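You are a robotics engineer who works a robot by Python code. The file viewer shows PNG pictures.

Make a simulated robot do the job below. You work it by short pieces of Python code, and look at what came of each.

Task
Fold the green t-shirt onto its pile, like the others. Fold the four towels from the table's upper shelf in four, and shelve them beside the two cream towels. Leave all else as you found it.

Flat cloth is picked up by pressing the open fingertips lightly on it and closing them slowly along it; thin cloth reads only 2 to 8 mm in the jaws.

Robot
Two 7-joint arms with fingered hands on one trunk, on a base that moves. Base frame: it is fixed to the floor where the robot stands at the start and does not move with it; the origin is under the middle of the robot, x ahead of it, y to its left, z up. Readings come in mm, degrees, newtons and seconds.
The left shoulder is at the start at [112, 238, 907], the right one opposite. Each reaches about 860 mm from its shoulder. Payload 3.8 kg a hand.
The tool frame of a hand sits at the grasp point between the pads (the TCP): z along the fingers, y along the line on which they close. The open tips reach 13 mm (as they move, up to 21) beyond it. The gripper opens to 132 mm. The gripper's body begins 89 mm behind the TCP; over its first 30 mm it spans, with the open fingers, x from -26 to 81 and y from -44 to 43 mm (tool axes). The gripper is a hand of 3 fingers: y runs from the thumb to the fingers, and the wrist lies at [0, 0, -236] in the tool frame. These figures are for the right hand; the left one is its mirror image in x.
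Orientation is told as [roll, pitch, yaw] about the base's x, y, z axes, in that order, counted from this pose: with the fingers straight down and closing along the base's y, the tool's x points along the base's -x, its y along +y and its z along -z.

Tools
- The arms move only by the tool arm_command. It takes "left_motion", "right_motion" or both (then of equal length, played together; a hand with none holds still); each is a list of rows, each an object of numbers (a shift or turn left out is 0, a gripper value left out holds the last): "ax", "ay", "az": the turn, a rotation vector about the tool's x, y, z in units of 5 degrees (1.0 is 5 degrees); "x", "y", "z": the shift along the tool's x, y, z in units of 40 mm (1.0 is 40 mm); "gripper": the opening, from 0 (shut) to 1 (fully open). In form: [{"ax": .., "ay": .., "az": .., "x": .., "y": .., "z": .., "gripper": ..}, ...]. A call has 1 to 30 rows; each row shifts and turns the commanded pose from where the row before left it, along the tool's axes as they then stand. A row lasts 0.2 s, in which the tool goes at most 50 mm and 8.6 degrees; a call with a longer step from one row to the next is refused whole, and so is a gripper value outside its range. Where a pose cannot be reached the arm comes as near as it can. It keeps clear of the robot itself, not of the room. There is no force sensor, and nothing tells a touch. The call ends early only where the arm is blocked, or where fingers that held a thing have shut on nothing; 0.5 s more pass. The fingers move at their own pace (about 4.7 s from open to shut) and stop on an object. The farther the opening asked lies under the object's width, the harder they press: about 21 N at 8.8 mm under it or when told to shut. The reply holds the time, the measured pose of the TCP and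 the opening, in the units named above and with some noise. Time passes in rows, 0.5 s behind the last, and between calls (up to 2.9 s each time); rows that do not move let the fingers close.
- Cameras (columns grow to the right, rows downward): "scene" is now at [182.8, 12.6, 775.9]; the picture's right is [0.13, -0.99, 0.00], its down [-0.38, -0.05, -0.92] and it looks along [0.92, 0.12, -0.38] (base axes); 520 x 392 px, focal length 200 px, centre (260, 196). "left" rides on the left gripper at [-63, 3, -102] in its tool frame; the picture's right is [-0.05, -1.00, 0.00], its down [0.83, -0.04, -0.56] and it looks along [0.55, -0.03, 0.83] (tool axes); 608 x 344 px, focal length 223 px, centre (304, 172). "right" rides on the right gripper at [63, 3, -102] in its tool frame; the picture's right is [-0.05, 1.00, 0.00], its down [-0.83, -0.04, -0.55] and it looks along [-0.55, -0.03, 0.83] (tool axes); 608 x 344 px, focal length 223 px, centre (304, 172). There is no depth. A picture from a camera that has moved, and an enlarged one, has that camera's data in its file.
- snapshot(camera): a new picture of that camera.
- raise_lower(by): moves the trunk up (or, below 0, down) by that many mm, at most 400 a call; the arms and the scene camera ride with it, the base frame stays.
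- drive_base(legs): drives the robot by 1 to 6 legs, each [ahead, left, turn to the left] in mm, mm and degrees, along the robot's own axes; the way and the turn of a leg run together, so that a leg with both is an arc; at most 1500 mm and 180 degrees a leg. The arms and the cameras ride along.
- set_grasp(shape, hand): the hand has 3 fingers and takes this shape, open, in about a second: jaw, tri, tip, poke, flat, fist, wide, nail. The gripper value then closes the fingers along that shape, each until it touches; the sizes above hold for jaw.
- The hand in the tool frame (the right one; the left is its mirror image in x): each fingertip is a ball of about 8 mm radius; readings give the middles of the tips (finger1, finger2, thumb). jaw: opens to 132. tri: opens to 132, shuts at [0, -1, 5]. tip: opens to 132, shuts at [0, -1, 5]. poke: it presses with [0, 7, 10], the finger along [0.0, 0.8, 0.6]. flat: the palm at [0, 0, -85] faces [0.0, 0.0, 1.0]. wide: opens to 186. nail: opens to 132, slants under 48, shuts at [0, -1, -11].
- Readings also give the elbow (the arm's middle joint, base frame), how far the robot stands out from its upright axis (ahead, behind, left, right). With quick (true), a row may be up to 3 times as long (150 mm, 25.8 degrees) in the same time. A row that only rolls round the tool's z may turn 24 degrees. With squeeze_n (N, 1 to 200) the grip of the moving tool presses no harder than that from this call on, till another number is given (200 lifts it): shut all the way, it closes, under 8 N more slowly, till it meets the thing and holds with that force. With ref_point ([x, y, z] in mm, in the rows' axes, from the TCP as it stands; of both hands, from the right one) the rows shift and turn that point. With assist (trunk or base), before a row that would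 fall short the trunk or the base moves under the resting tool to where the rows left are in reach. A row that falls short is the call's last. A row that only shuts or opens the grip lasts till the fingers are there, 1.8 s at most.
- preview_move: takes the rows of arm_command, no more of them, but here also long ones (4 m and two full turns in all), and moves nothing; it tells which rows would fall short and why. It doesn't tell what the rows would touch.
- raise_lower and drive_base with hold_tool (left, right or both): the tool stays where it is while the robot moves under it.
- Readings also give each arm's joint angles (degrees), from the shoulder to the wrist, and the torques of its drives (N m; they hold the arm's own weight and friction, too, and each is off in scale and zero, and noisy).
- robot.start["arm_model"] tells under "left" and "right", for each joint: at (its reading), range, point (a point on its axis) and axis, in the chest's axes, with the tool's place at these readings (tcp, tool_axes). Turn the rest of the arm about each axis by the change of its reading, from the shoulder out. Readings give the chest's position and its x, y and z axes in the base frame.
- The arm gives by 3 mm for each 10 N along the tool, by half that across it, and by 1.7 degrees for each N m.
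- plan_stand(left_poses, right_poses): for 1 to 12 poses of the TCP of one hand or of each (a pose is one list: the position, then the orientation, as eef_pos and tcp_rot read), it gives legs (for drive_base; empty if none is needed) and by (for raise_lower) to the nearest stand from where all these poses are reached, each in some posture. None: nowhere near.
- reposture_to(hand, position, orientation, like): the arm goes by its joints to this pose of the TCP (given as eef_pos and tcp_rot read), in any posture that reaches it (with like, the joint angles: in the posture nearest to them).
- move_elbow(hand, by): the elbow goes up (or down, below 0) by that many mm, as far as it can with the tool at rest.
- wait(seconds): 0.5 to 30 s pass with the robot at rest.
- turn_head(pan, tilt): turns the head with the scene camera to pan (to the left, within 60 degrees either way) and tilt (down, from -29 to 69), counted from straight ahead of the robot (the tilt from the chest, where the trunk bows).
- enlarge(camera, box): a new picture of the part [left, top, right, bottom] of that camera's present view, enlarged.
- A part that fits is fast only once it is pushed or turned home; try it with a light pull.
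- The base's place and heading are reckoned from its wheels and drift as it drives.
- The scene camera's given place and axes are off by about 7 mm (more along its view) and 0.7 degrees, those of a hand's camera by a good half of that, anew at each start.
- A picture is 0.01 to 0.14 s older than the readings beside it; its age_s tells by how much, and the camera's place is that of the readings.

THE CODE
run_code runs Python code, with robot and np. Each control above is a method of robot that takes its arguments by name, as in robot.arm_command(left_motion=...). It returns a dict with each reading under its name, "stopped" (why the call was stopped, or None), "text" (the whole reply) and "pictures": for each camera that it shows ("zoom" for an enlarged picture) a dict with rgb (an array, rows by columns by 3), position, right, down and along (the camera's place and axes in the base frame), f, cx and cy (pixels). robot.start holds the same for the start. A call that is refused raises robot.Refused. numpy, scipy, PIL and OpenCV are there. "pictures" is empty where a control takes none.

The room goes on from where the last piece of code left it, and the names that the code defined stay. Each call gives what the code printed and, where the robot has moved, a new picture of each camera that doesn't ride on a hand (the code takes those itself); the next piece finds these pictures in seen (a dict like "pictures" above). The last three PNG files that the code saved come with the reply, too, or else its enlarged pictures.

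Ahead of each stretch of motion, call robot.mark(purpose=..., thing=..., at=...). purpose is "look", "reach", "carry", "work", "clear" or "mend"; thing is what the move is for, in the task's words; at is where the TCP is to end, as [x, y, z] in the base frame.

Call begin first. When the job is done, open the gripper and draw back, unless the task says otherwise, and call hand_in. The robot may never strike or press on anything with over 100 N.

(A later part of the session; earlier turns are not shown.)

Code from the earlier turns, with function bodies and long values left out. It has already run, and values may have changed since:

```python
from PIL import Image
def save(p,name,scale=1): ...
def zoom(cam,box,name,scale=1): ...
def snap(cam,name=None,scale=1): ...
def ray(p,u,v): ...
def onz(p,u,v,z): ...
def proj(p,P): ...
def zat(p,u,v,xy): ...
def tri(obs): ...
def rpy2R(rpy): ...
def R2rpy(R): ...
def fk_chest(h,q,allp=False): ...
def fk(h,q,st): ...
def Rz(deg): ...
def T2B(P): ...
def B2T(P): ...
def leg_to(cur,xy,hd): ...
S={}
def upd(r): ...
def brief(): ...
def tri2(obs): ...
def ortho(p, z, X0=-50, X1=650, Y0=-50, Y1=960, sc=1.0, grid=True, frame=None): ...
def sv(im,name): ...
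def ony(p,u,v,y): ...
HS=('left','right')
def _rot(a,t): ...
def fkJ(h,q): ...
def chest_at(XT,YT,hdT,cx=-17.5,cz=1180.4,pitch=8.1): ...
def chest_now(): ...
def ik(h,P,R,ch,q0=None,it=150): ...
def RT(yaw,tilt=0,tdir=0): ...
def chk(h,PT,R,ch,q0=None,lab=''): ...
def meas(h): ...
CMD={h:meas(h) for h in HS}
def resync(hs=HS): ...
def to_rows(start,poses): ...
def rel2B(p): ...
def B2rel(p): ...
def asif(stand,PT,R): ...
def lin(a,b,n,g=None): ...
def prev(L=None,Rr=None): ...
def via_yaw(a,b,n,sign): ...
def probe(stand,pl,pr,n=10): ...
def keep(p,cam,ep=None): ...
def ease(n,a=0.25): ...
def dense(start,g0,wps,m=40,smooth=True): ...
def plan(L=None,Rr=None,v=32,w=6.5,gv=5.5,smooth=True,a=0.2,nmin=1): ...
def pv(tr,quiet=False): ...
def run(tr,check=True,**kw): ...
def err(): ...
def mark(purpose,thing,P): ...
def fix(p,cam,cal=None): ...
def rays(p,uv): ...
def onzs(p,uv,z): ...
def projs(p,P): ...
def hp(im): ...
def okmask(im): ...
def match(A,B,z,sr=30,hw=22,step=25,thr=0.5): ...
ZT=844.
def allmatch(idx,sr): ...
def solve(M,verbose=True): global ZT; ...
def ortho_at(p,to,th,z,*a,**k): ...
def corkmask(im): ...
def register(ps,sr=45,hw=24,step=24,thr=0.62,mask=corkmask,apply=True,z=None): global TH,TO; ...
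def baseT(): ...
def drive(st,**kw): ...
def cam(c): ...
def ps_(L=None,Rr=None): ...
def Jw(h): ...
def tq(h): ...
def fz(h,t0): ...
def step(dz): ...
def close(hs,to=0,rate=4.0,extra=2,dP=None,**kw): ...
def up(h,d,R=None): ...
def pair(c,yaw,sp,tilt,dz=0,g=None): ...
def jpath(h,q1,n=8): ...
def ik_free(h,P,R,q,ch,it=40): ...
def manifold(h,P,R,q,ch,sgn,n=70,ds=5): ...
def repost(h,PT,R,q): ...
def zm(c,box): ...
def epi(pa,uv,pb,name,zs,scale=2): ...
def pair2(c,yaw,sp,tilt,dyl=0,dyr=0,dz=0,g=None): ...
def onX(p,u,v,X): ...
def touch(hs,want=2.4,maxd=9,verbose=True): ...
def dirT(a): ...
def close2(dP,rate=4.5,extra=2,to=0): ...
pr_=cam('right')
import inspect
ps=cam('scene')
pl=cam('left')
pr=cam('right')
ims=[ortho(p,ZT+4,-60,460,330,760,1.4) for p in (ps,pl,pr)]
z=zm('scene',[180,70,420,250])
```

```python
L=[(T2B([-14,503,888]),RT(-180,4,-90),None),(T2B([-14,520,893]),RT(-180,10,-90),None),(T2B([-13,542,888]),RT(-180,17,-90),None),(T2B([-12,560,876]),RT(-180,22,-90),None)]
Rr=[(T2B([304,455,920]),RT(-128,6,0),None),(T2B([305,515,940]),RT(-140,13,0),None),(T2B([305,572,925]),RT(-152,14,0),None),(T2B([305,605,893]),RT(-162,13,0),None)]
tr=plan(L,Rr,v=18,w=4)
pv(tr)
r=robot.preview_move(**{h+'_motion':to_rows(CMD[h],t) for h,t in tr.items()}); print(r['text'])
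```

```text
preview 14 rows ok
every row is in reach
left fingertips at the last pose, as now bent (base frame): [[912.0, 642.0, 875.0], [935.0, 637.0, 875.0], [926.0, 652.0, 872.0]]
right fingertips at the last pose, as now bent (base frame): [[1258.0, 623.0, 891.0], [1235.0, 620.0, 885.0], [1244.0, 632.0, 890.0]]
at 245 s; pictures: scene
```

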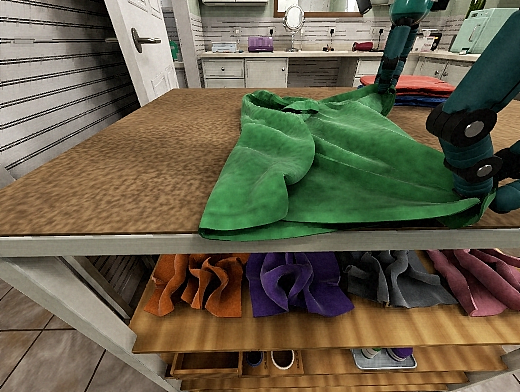

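```python
mark('work','green t-shirt',T2B([305,605,893]))
r=run(tr,check=False); err()
ps=cam('scene'); pl=cam('left'); pr=cam('right')
ims=[ortho(p,ZT+8,-60,460,400,760,1.4) for p in (ps,pl,pr)]
sv(np.hstack(ims),'a.png')
z=zm('scene',[160,60,420,255]); save(z,'b.png',1.4)
sv(np.vstack([pl['rgb'],pr['rgb']]).astype('uint8').repeat(1,0),'c.png')
im=Image.open('c.png'); im.resize((im.width*3//2,im.height*3//2),Image.LANCZOS).save('c.png')
```

```text
left T [-11.6 560.6 875.4] meas-cmd [ 0.4  0.6 -0.6] [ 0.1 -0.   0.2] w 6.5 q [121.  38. -95. 127.  80. -49.  30.]
right T [305.2 605.5 890.9] meas-cmd [ 0.2  0.5 -2.1] [-0.2 -0.4 -0.4] w 2.0 q [108.  37. -79.  74.  81. -80. 134.]
at 249 s; pictures: scene, a.png, b.png, c.png
```

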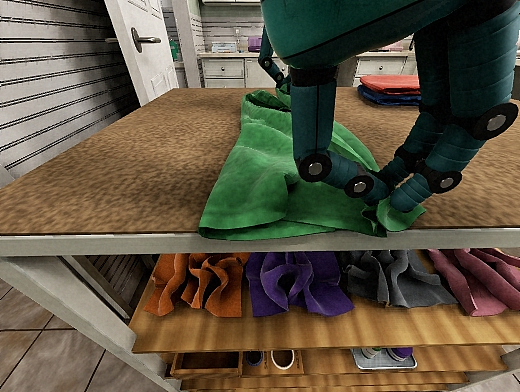

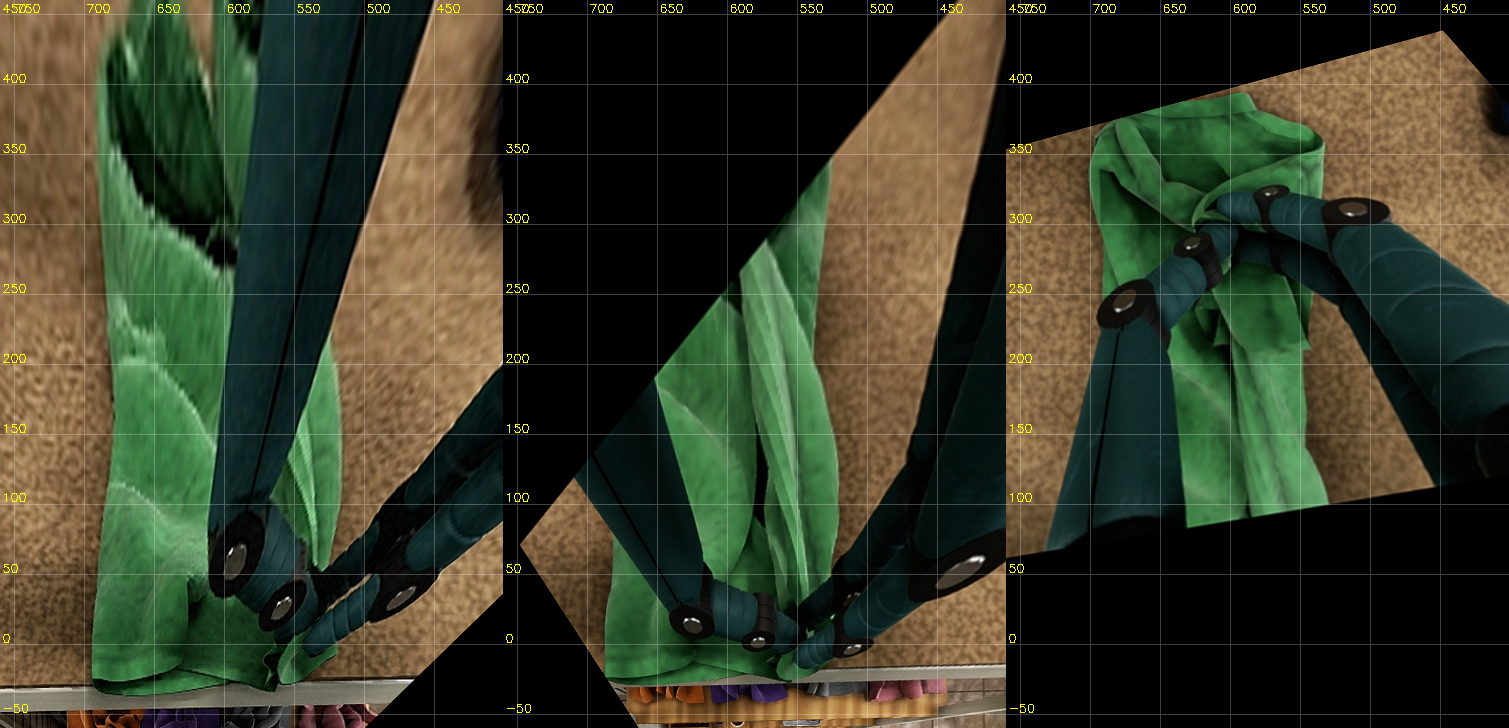

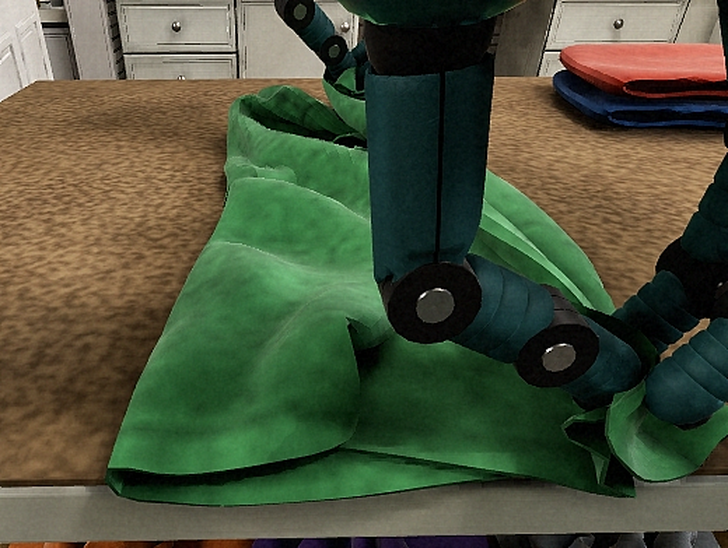

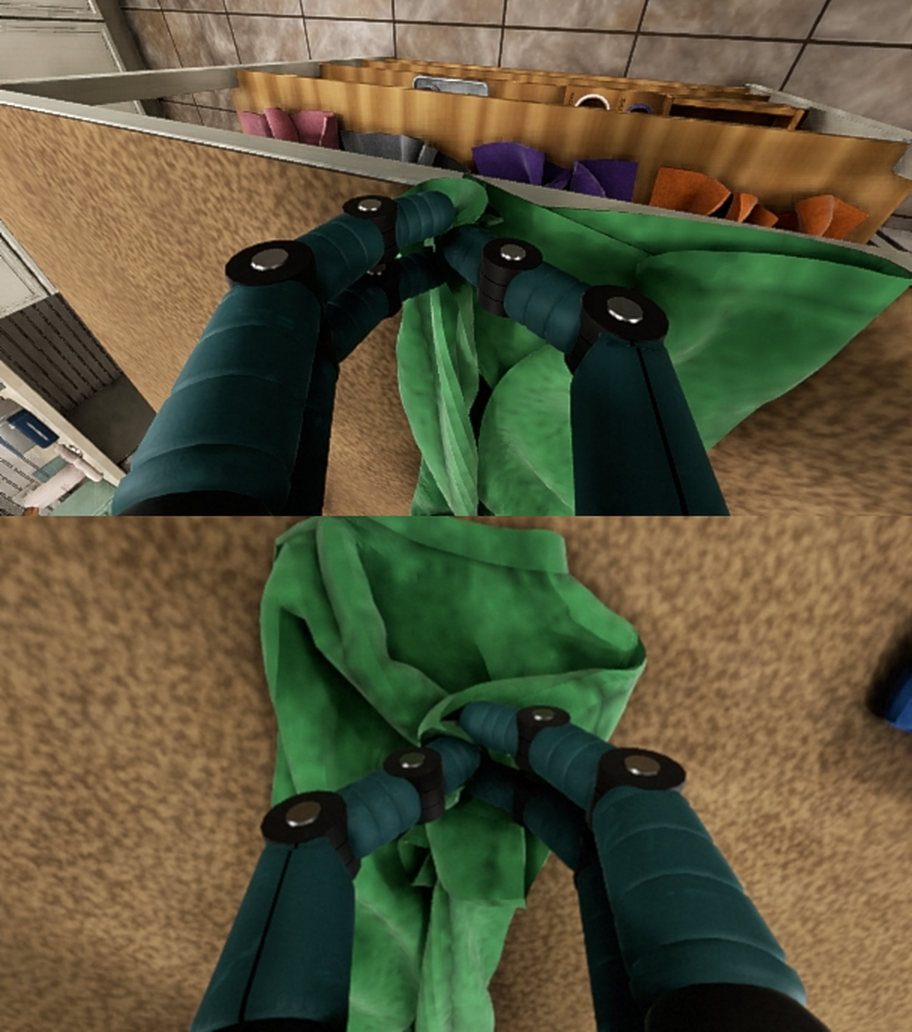

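```python
z=zm('scene',[330,170,450,260]); save(z,'a.png',1.4)
z=zm('left',[230,90,400,250]); save(z,'b.png',1.4)
z=zm('right',[230,100,420,344]); save(z,'c.png',1.4)
```

```text
at 249 s; pictures: a.png, b.png, c.png
```

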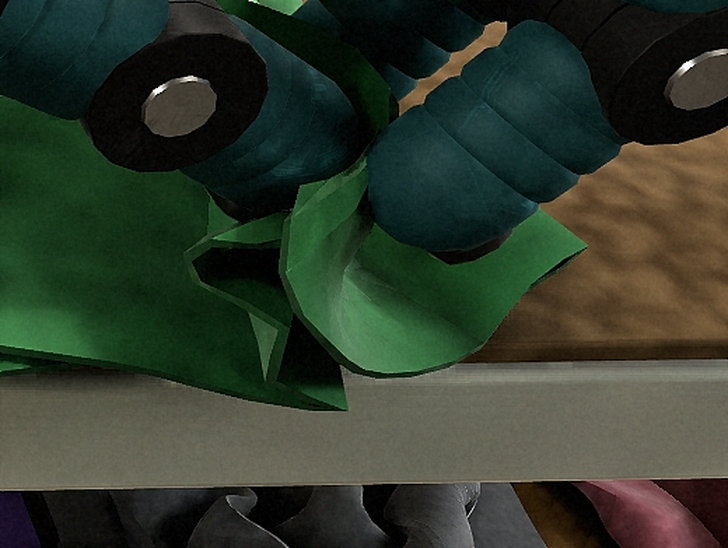

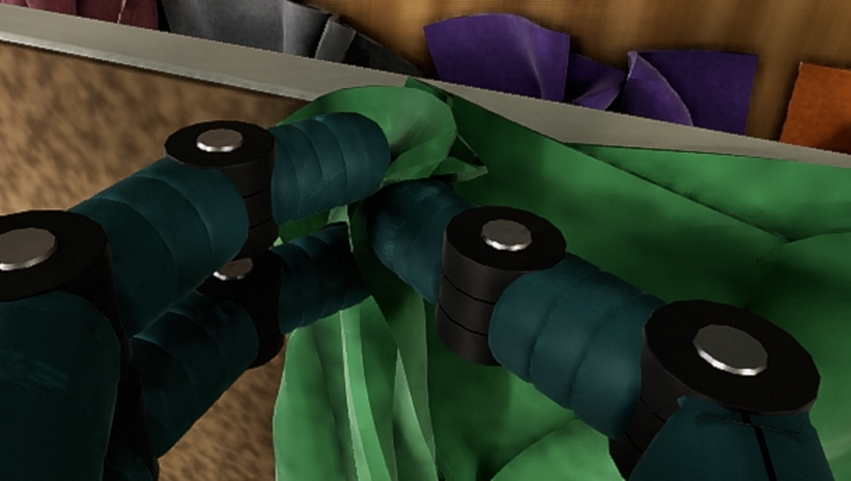

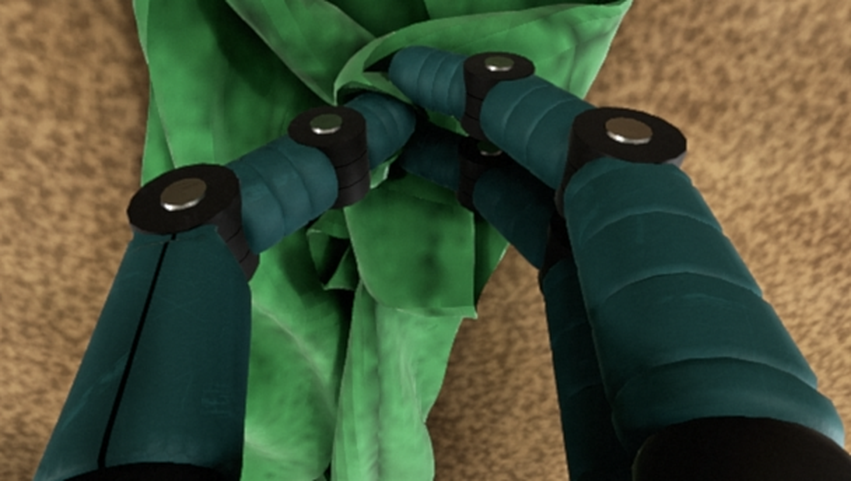

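```python
L=[(T2B([-25,560,872]),RT(-180,22,-90),None),(T2B([-39,559,868]),RT(-180,22,-90),None)]
Rr=[(T2B([293,600,884]),RT(-162,12,0),None),(T2B([280,596,879]),RT(-162,11,0),None)]
tr=plan(L,Rr,v=8,w=4)
mark('work','green t-shirt',T2B([280,596,879]))
r=run(tr); err()
def look3(z=ZT+8,box=(-90,430,440,760),sc=1.4,zbox=[160,60,420,270],cams=('scene','left','right')):
    global ps,pl,pr
    ps=cam('scene'); pl=cam('left'); pr=cam('right')
    D={'scene':ps,'left':pl,'right':pr}
    sv(np.hstack([ortho(D[c],z,*box,sc) for c in cams]),'a.png')
    if zbox: save(zm('scene',zbox),'b.png',1.4)
    im=Image.fromarray(np.vstack([pl['rgb'],pr['rgb']]).astype('uint8')); im.resize((im.width*3//2,im.height*3//2),Image.LANCZOS).save('c.png')
look3()
```

```text
left T [-38.1 560.  867.4] meas-cmd [ 0.9  1.  -0.6] [ 0.2 -0.   0.2] w 6.5 q [121.  35. -95. 130.  74. -50.  38.]
right T [280.2 595.6 877.4] meas-cmd [ 0.2 -0.4 -1.6] [-0.2 -0.5 -0.2] w 2.0 q [107.  40. -80.  80.  82. -79. 137.]
at 251 s; pictures: scene, a.png, b.png, c.png
```

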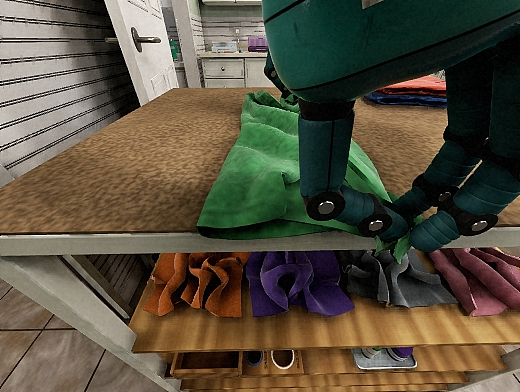

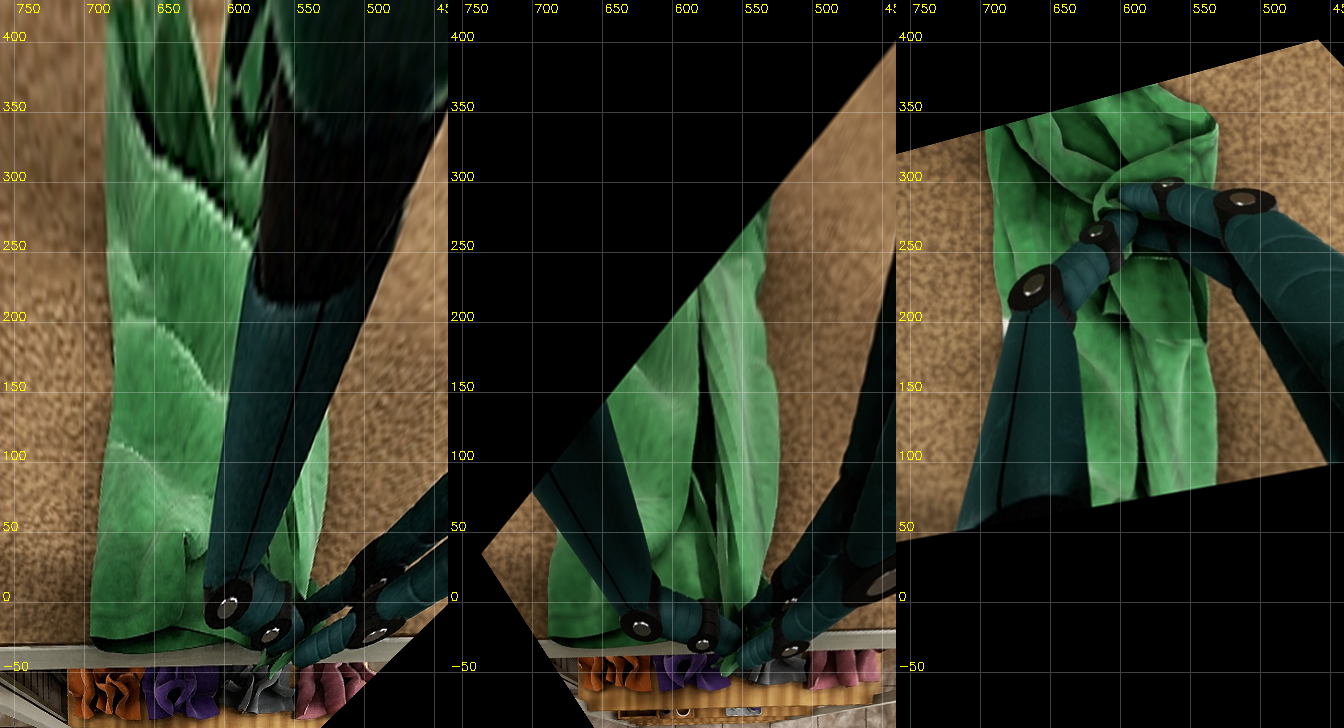

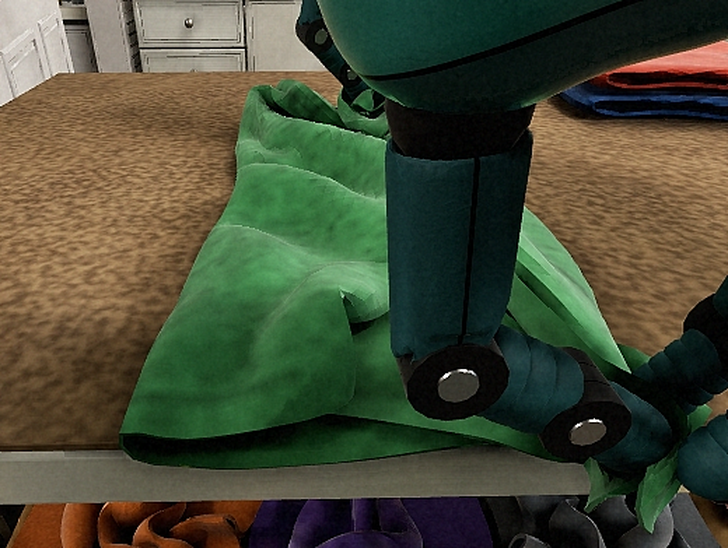

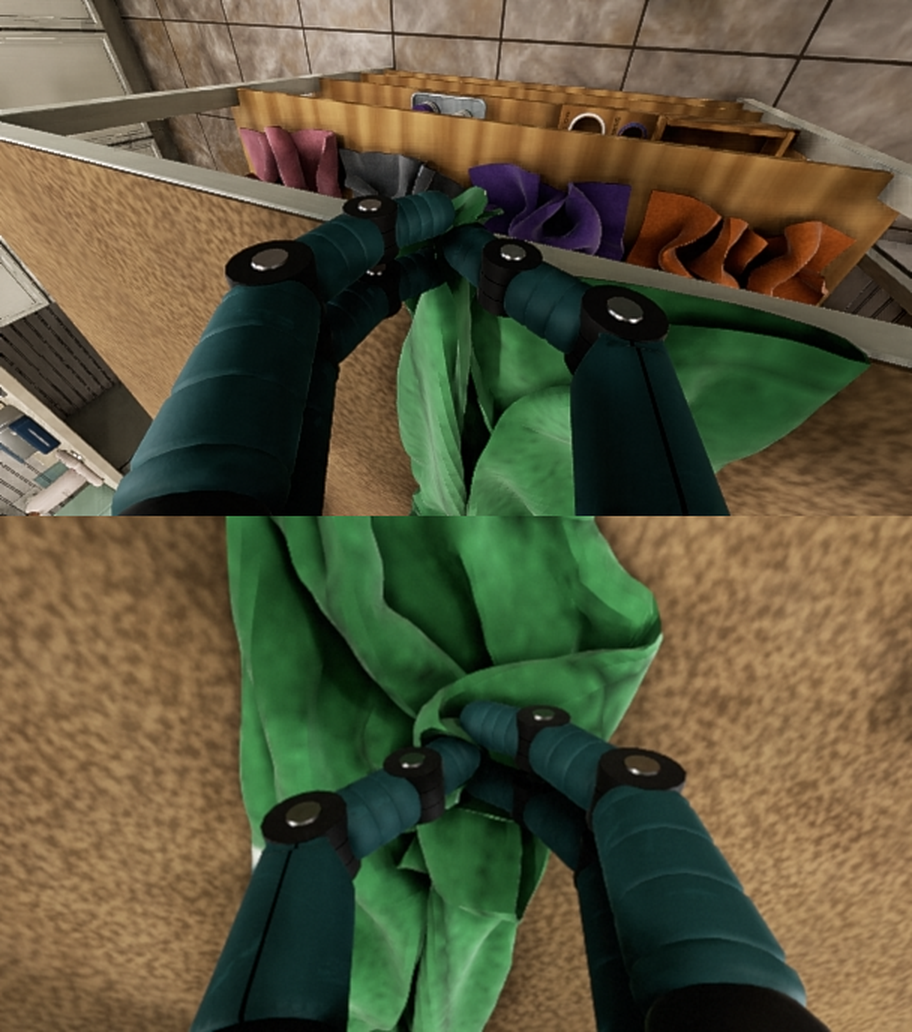

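```python
z=zm('scene',[340,180,470,280]); save(z,'a.png',1.4)
z=zm('left',[230,90,400,300]); save(z,'b.png',1.4)
print(np.round([B2T(x) for x in S['left_fingertips']]))
for u,v in [(380,252),(398,264),(376,236),(412,232)]:
    print(np.round(onX(ps,u,v,-50)))
```

```text
[[-806. -250.    4.]
 [-782. -245.    4.]
 [-791. -260.    1.]]
[-50. 579. 858.]
[-50. 563. 846.]
[-50. 586. 873.]
[-50. 568. 876.]
at 251 s; pictures: a.png, b.png
```

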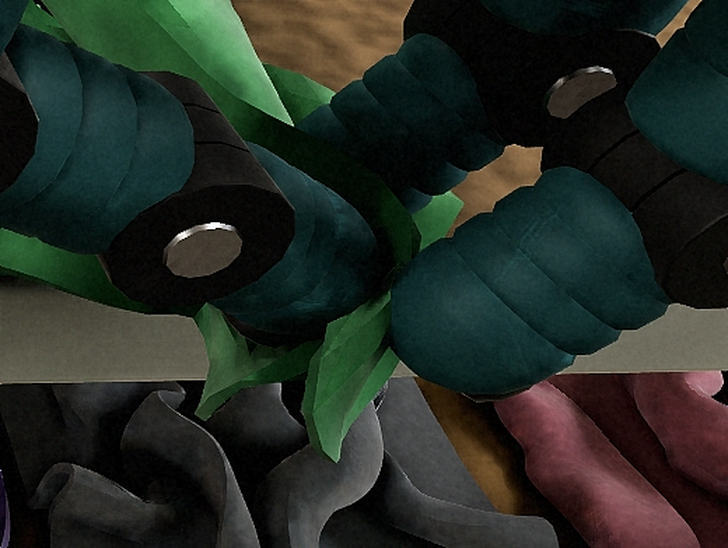

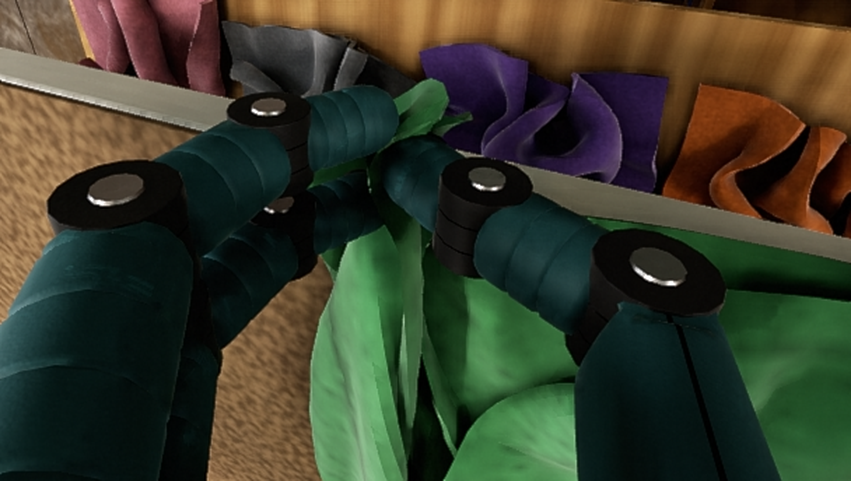

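```python
def ty(h): return CMD[h][1][:,1]
mark('clear','green t-shirt',T2B([15,668,900]))
n=6
tr={h:[(CMD[h][0]+ty(h)*10*(i+1)/n,CMD[h][1],24*(i+1)/n) for i in range(n)] for h in HS}
run(tr,check=False)
L=[(T2B([-30,580,872]),RT(-180,8,-90),26),(T2B([-18,608,876]),RT(-180,2,-90),26),(T2B([0,640,900]),RT(-180,0,-90),20),(T2B([15,668,900]),RT(-180,0,-90),12)]
Rr=[(T2B([280,596,890]),RT(-162,11,0),28),(T2B([284,596,912]),RT(-160,11,0),32),(T2B([300,578,940]),RT(-150,13,0),38),(T2B([320,548,950]),RT(-138,14,0),42)]
tr=plan(L,Rr,v=18,w=5)
run(tr); err()
look3()
```

```text
left T [ 15.4 668.4 899.3] meas-cmd [ 0.4  0.4 -0.7] [ 0.2 -0.   0.1] w 11.6 q [129.  44. -97. 126. 101. -66.  14.]
right T [320.  547.2 949.1] meas-cmd [ 0.  -0.8 -0.9] [ 0.1 -0.4 -0.2] w 41.1 q [112.  46. -78.  76.  86. -81. 103.]
at 255 s; pictures: scene, a.png, b.png, c.png
```

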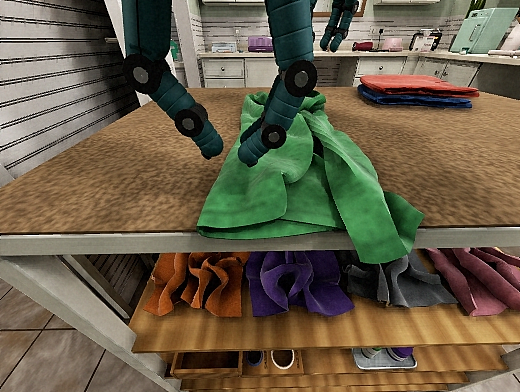

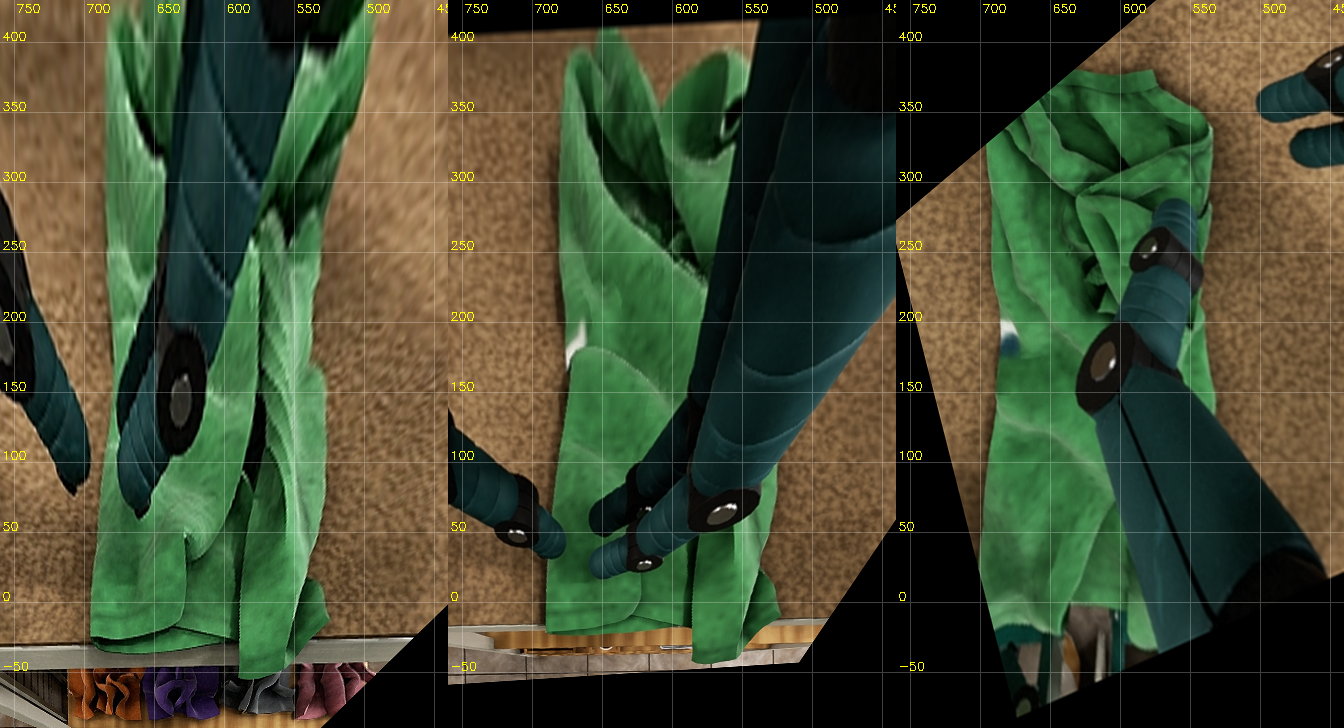

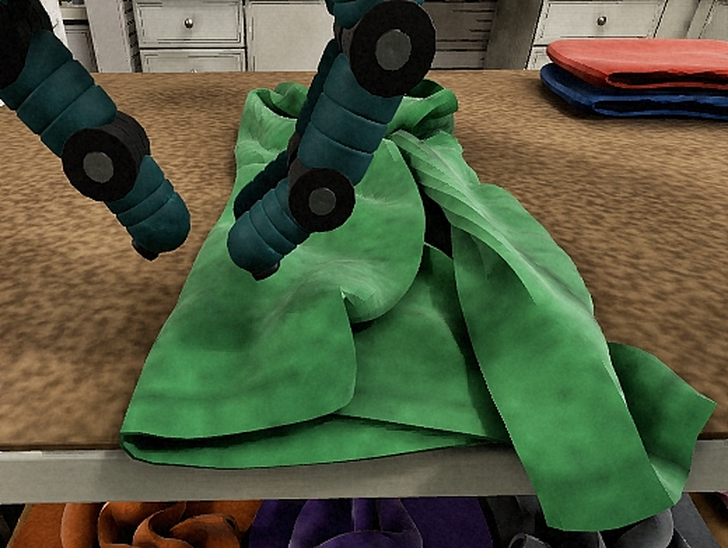

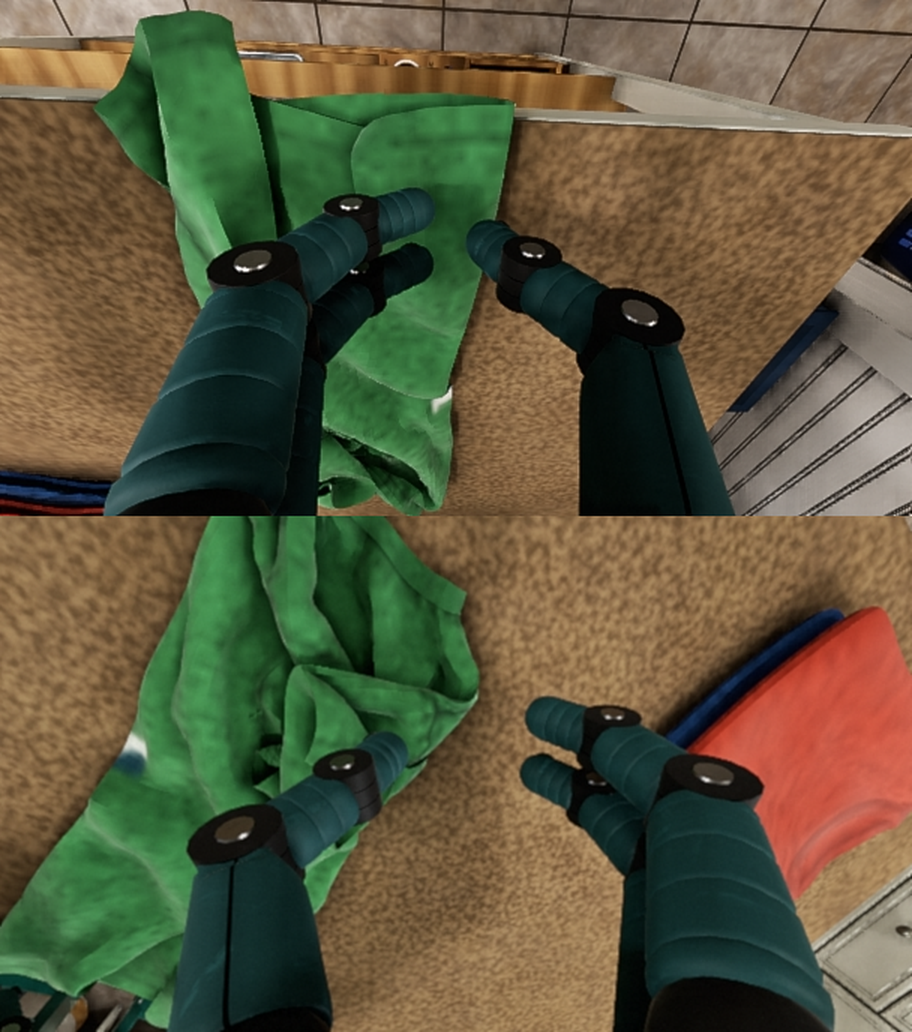

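```python
mark('work','green t-shirt',T2B([6,670,860]))
tr=plan([(T2B([36,670,880]),RT(-180),8),(T2B([40,670,860]),RT(-180),8)],None,v=12)
run(tr); touch(['left'],want=2.2)
z=CMD['left'][0][2]
tr=plan([(T2B([8,671,z]),RT(-180),None)],None,v=7)
run(tr); err()
look3()
```

```text
touch {'left': (np.float64(854.0), 855.7)}
left T [ 11.2 671.1 856.6] meas-cmd [3.2 0.1 2.6] [-0.1 -0.2  0.3] w 8.5 q [ 125.   42. -101.  126.   93.  -63.   18.]
right T [319.8 547.7 948.2] meas-cmd [-0.2 -0.3 -1.8] [ 0.1 -0.4 -0.2] w 41.1 q [112.  46. -78.  76.  86. -81. 103.]
at 260 s; pictures: scene, a.png, b.png, c.png
```

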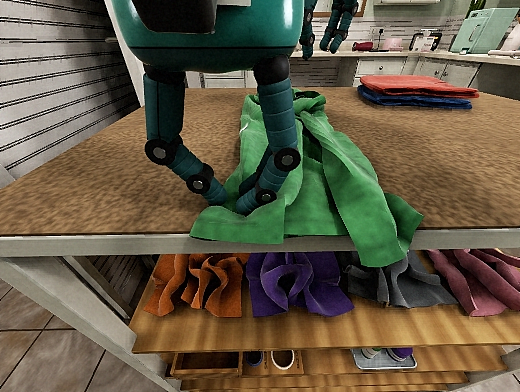

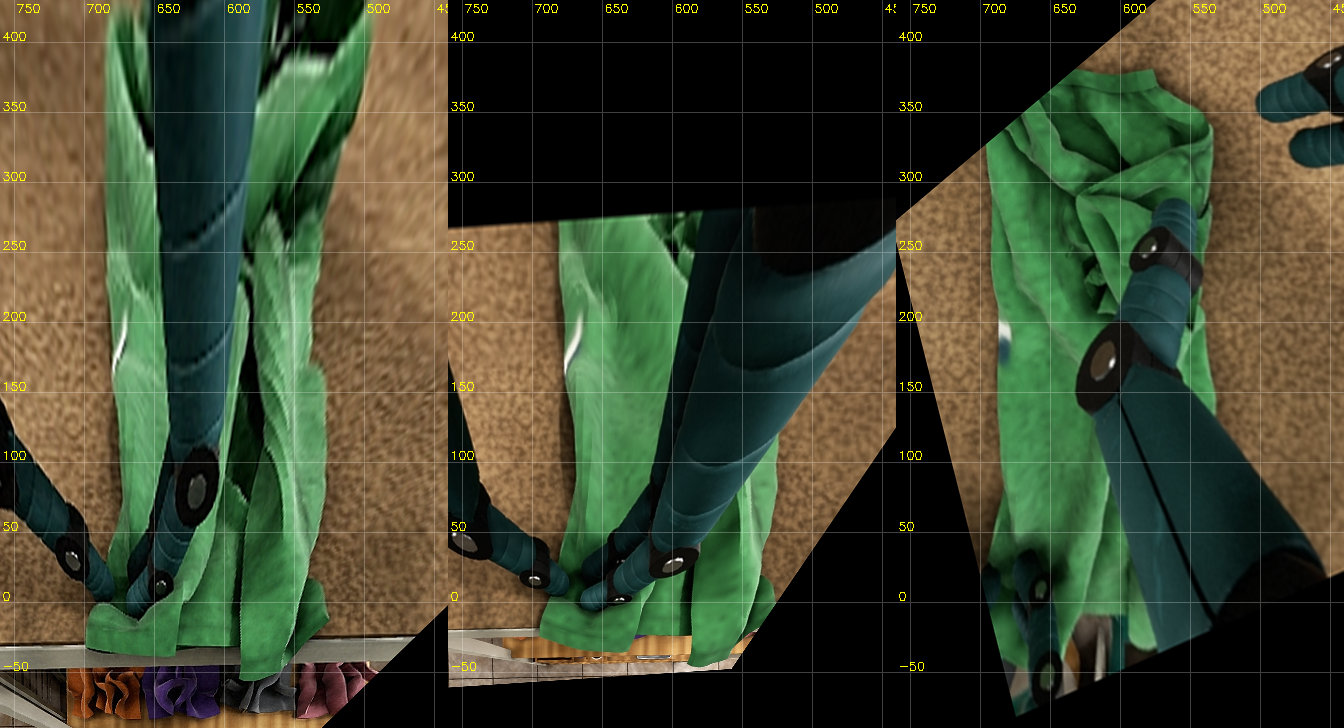

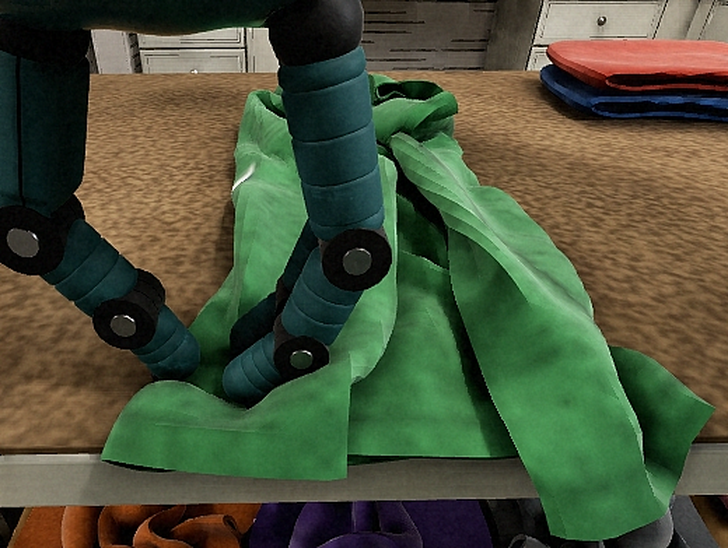

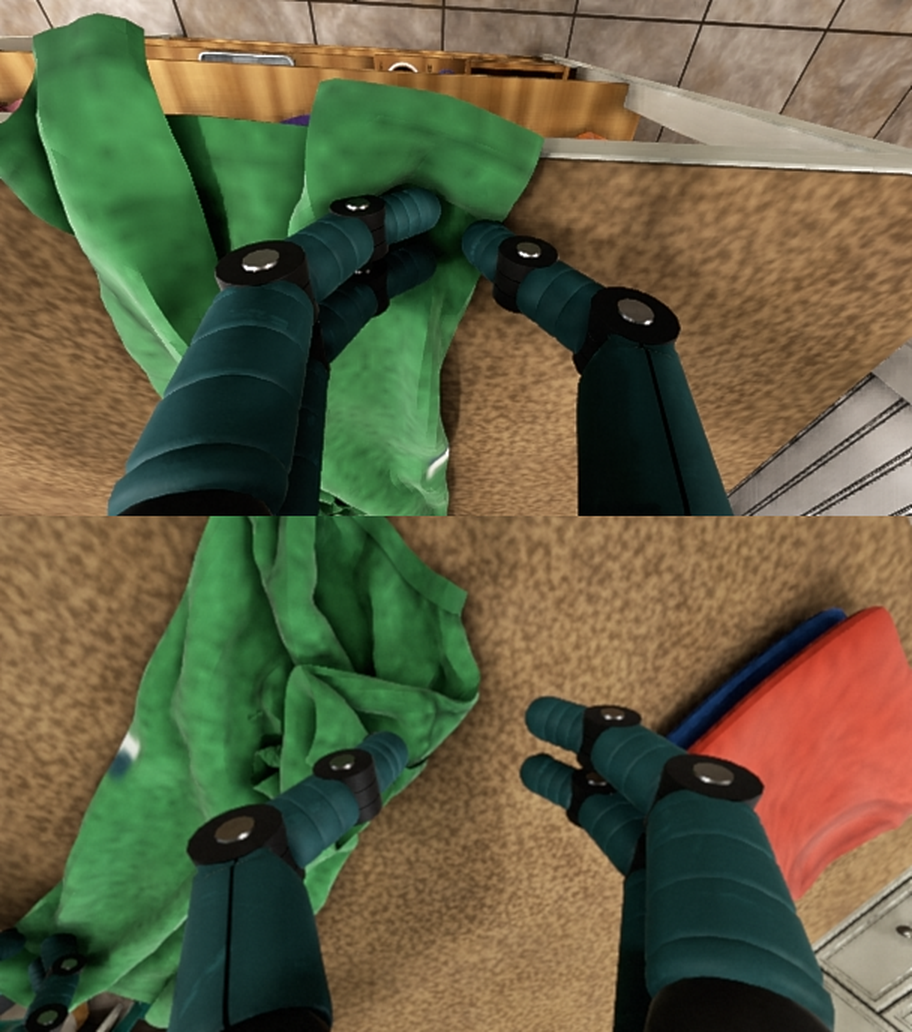

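```python
def RL(yaw,fx=0,fy=0):
    """attitude with lean given as components toward +X and +Y (deg)"""
    return RT(yaw,np.hypot(fx,fy),np.degrees(np.arctan2(fy,fx)))
L=[(T2B([12,672,890]),RL(-175),12),(T2B([110,700,935]),RL(-125,4,-4),24),(T2B([230,705,950]),RL(-70,10,-6),36),(T2B([305,695,945]),RL(-35,13,-6),42)]
Rr=[(T2B([320,546,950]),RL(-139,14,1),42),(T2B([320,543,948]),RL(-141,14,3),42),(T2B([320,540,946]),RL(-143,13,5),42),(T2B([320,537,945]),RL(-145,13,6),42)]
tr=plan(L,Rr,v=32,w=7.5)
mark('reach','green t-shirt',T2B([335,680,858]))
if pv(tr):
    run(tr,check=False); err(); look3(z=ZT+14,box=(150,430,470,760),sc=2.0)
```

```text
preview 22 rows ok
left T [305.6 695.  944.3] meas-cmd [ 0.6  0.  -0.7] [0.1 0.1 0.2] w 40.1 q [ 128.   43. -106.   76.  110.  -62.  111.]
right T [319.9 537.  943.4] meas-cmd [-0.1 -0.  -1.6] [-0.3 -0.3 -0.4] w 41.1 q [109.  50. -75.  77.  89. -78. 107.]
at 265 s; pictures: scene, a.png, b.png, c.png
```

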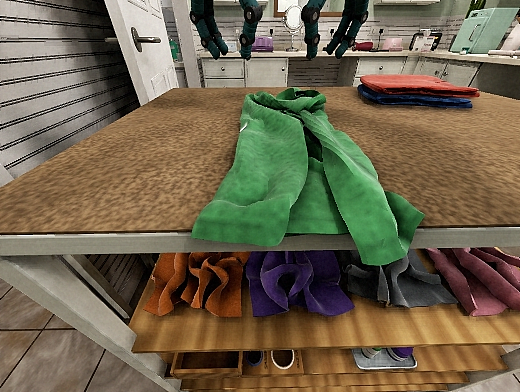

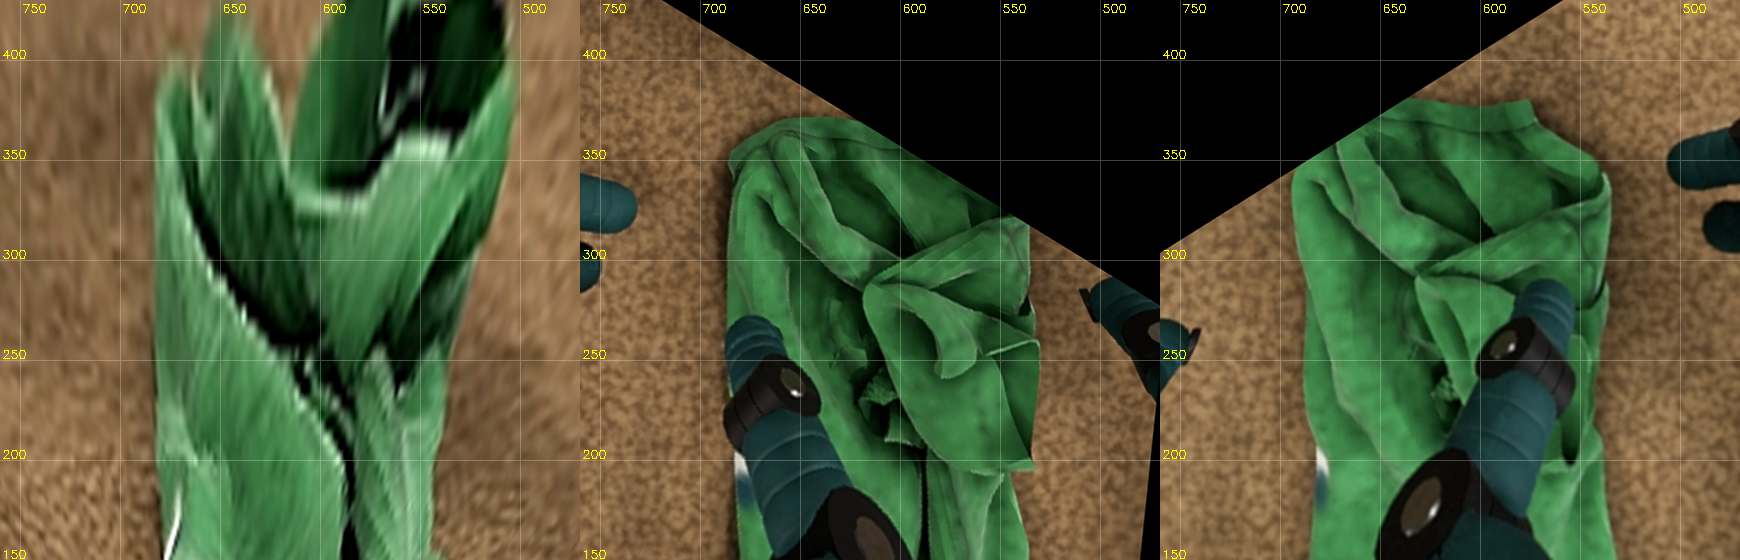

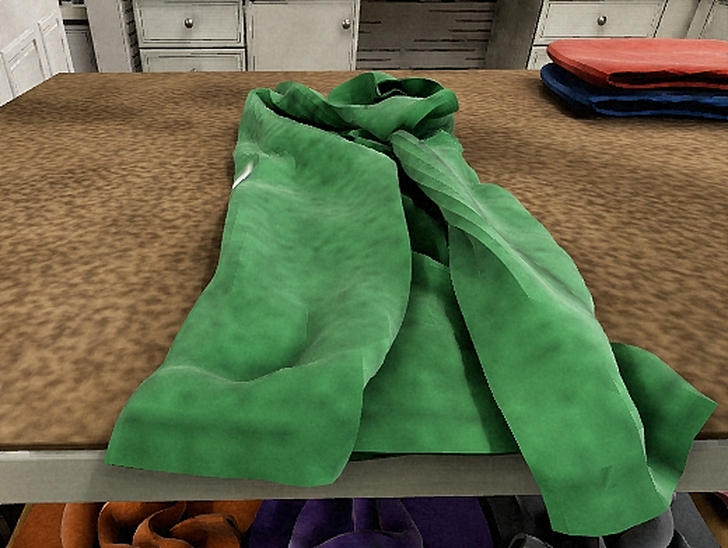

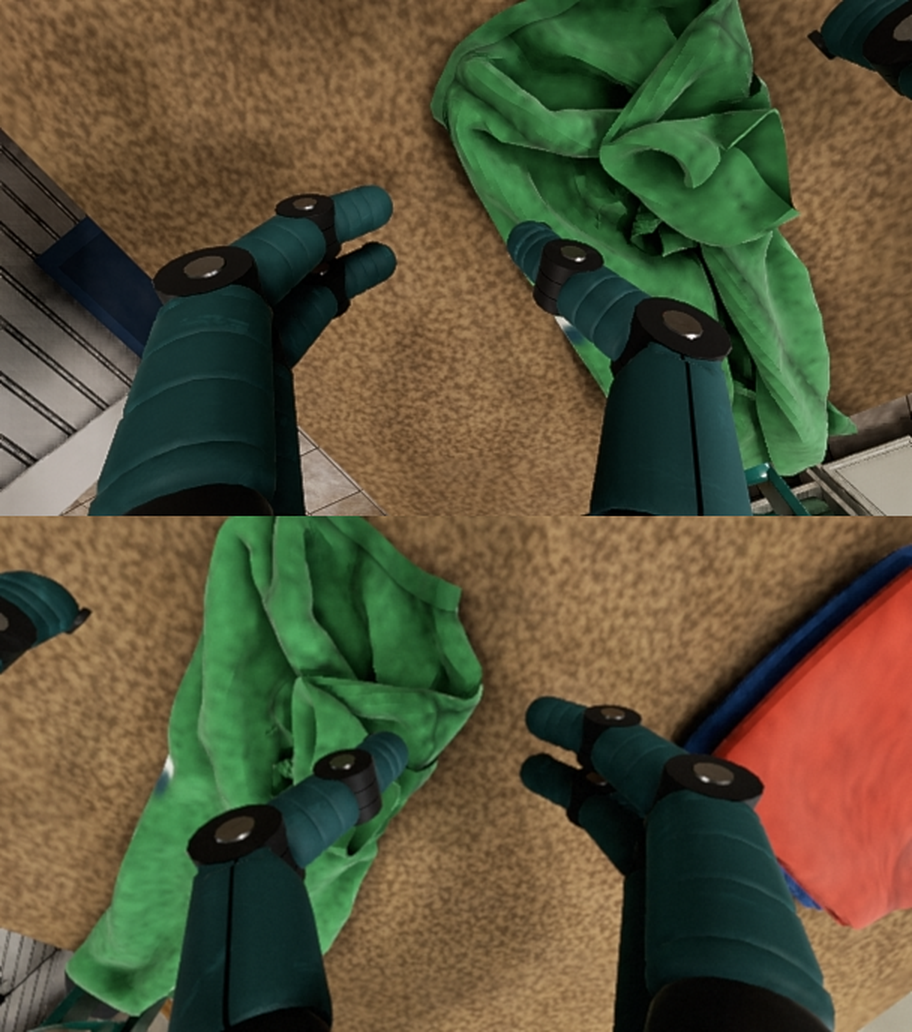

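```python
zl=zm('left',[270,0,470,150]); save(zl,'a.png',1.3)
zr=zm('right',[130,0,340,160]); save(zr,'b.png',1.3)
zs=zm('scene',[230,75,340,140]); save(zs,'c.png',1.5)
print(zl['rgb'].shape,zr['rgb'].shape,zs['rgb'].shape)
```

```text
(344, 608, 3) (344, 608, 3) (392, 520, 3)
at 265 s; pictures: a.png, b.png, c.png
```

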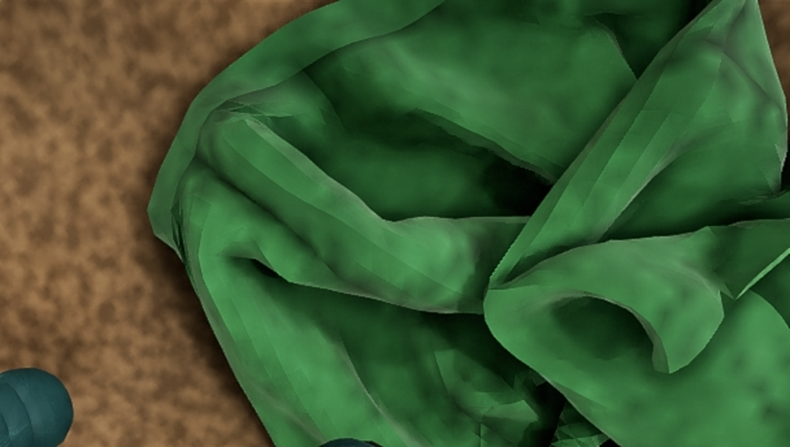

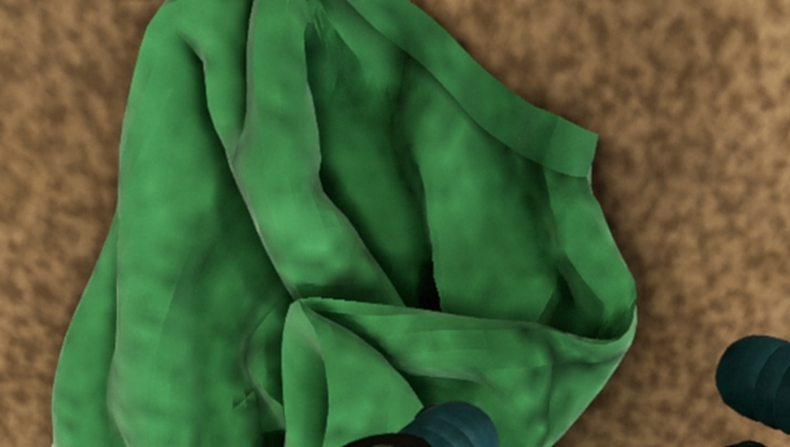

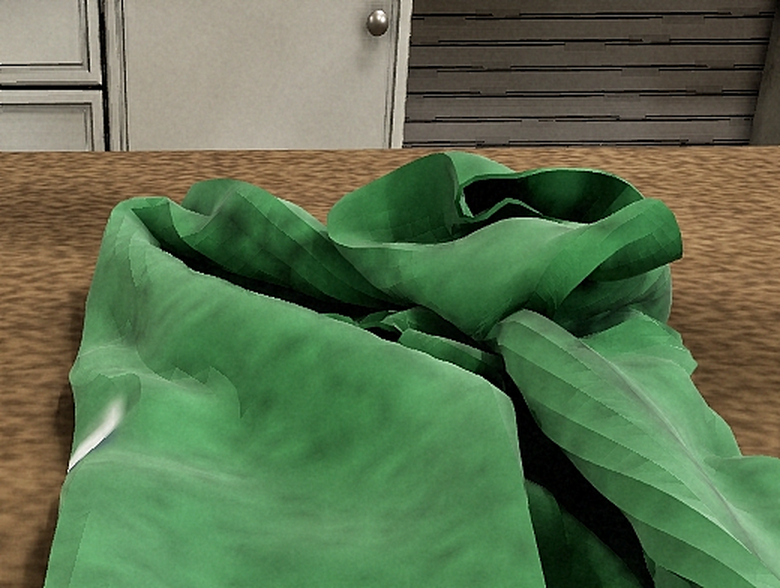

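```python
L=[(T2B([270,675,925]),RL(-62,6,-3),72),(T2B([247,655,895]),RL(-87),100),(T2B([245,652,861]),RL(-87),100)]
Rr=[(T2B([325,520,940]),RL(-145,12,6),42),(T2B([330,512,930]),RL(-145,10,6),42),(T2B([332,512,925]),RL(-145,9,6),42)]
tr=plan(L,Rr,v=16,w=6)
mark('work','green t-shirt',T2B([245,697,857]))
if pv(tr):
    run(tr,check=False); touch(['left'],want=1.6); err()
    z=CMD['left'][0][2]
    run(plan([(T2B([245,697,z]),RL(-87),None)],None,v=7)); err()
    look3(z=ZT+12,box=(100,430,470,770),sc=1.9)
```

```text
preview 15 rows ok
touch {'left': (np.float64(853.4), 854.8)}
left T [245.6 652.6 854.8] meas-cmd [0.6 0.6 1.4] [ 0.2 -0.   0.2] w 100.6 q [ 119.   31. -102.   70.  110.  -70.   62.]
right T [331.4 512.  923.8] meas-cmd [-0.6  0.  -1.2] [-0.3 -0.2 -0.5] w 41.1 q [107.  48. -75.  69.  92. -80. 100.]
left T [245.  696.7 854.5] meas-cmd [-0.  -0.3  1.1] [ 0.1 -0.2 -0. ] w 99.6 q [ 120.   38. -104.   76.  109.  -68.   61.]
right T [331.6 511.8 923.9] meas-cmd [-0.4 -0.2 -1.1] [-0.3 -0.2 -0.5] w 41.1 q [107.  48. -75.  69.  92. -80. 100.]
at 274 s; pictures: scene, a.png, b.png, c.png
```

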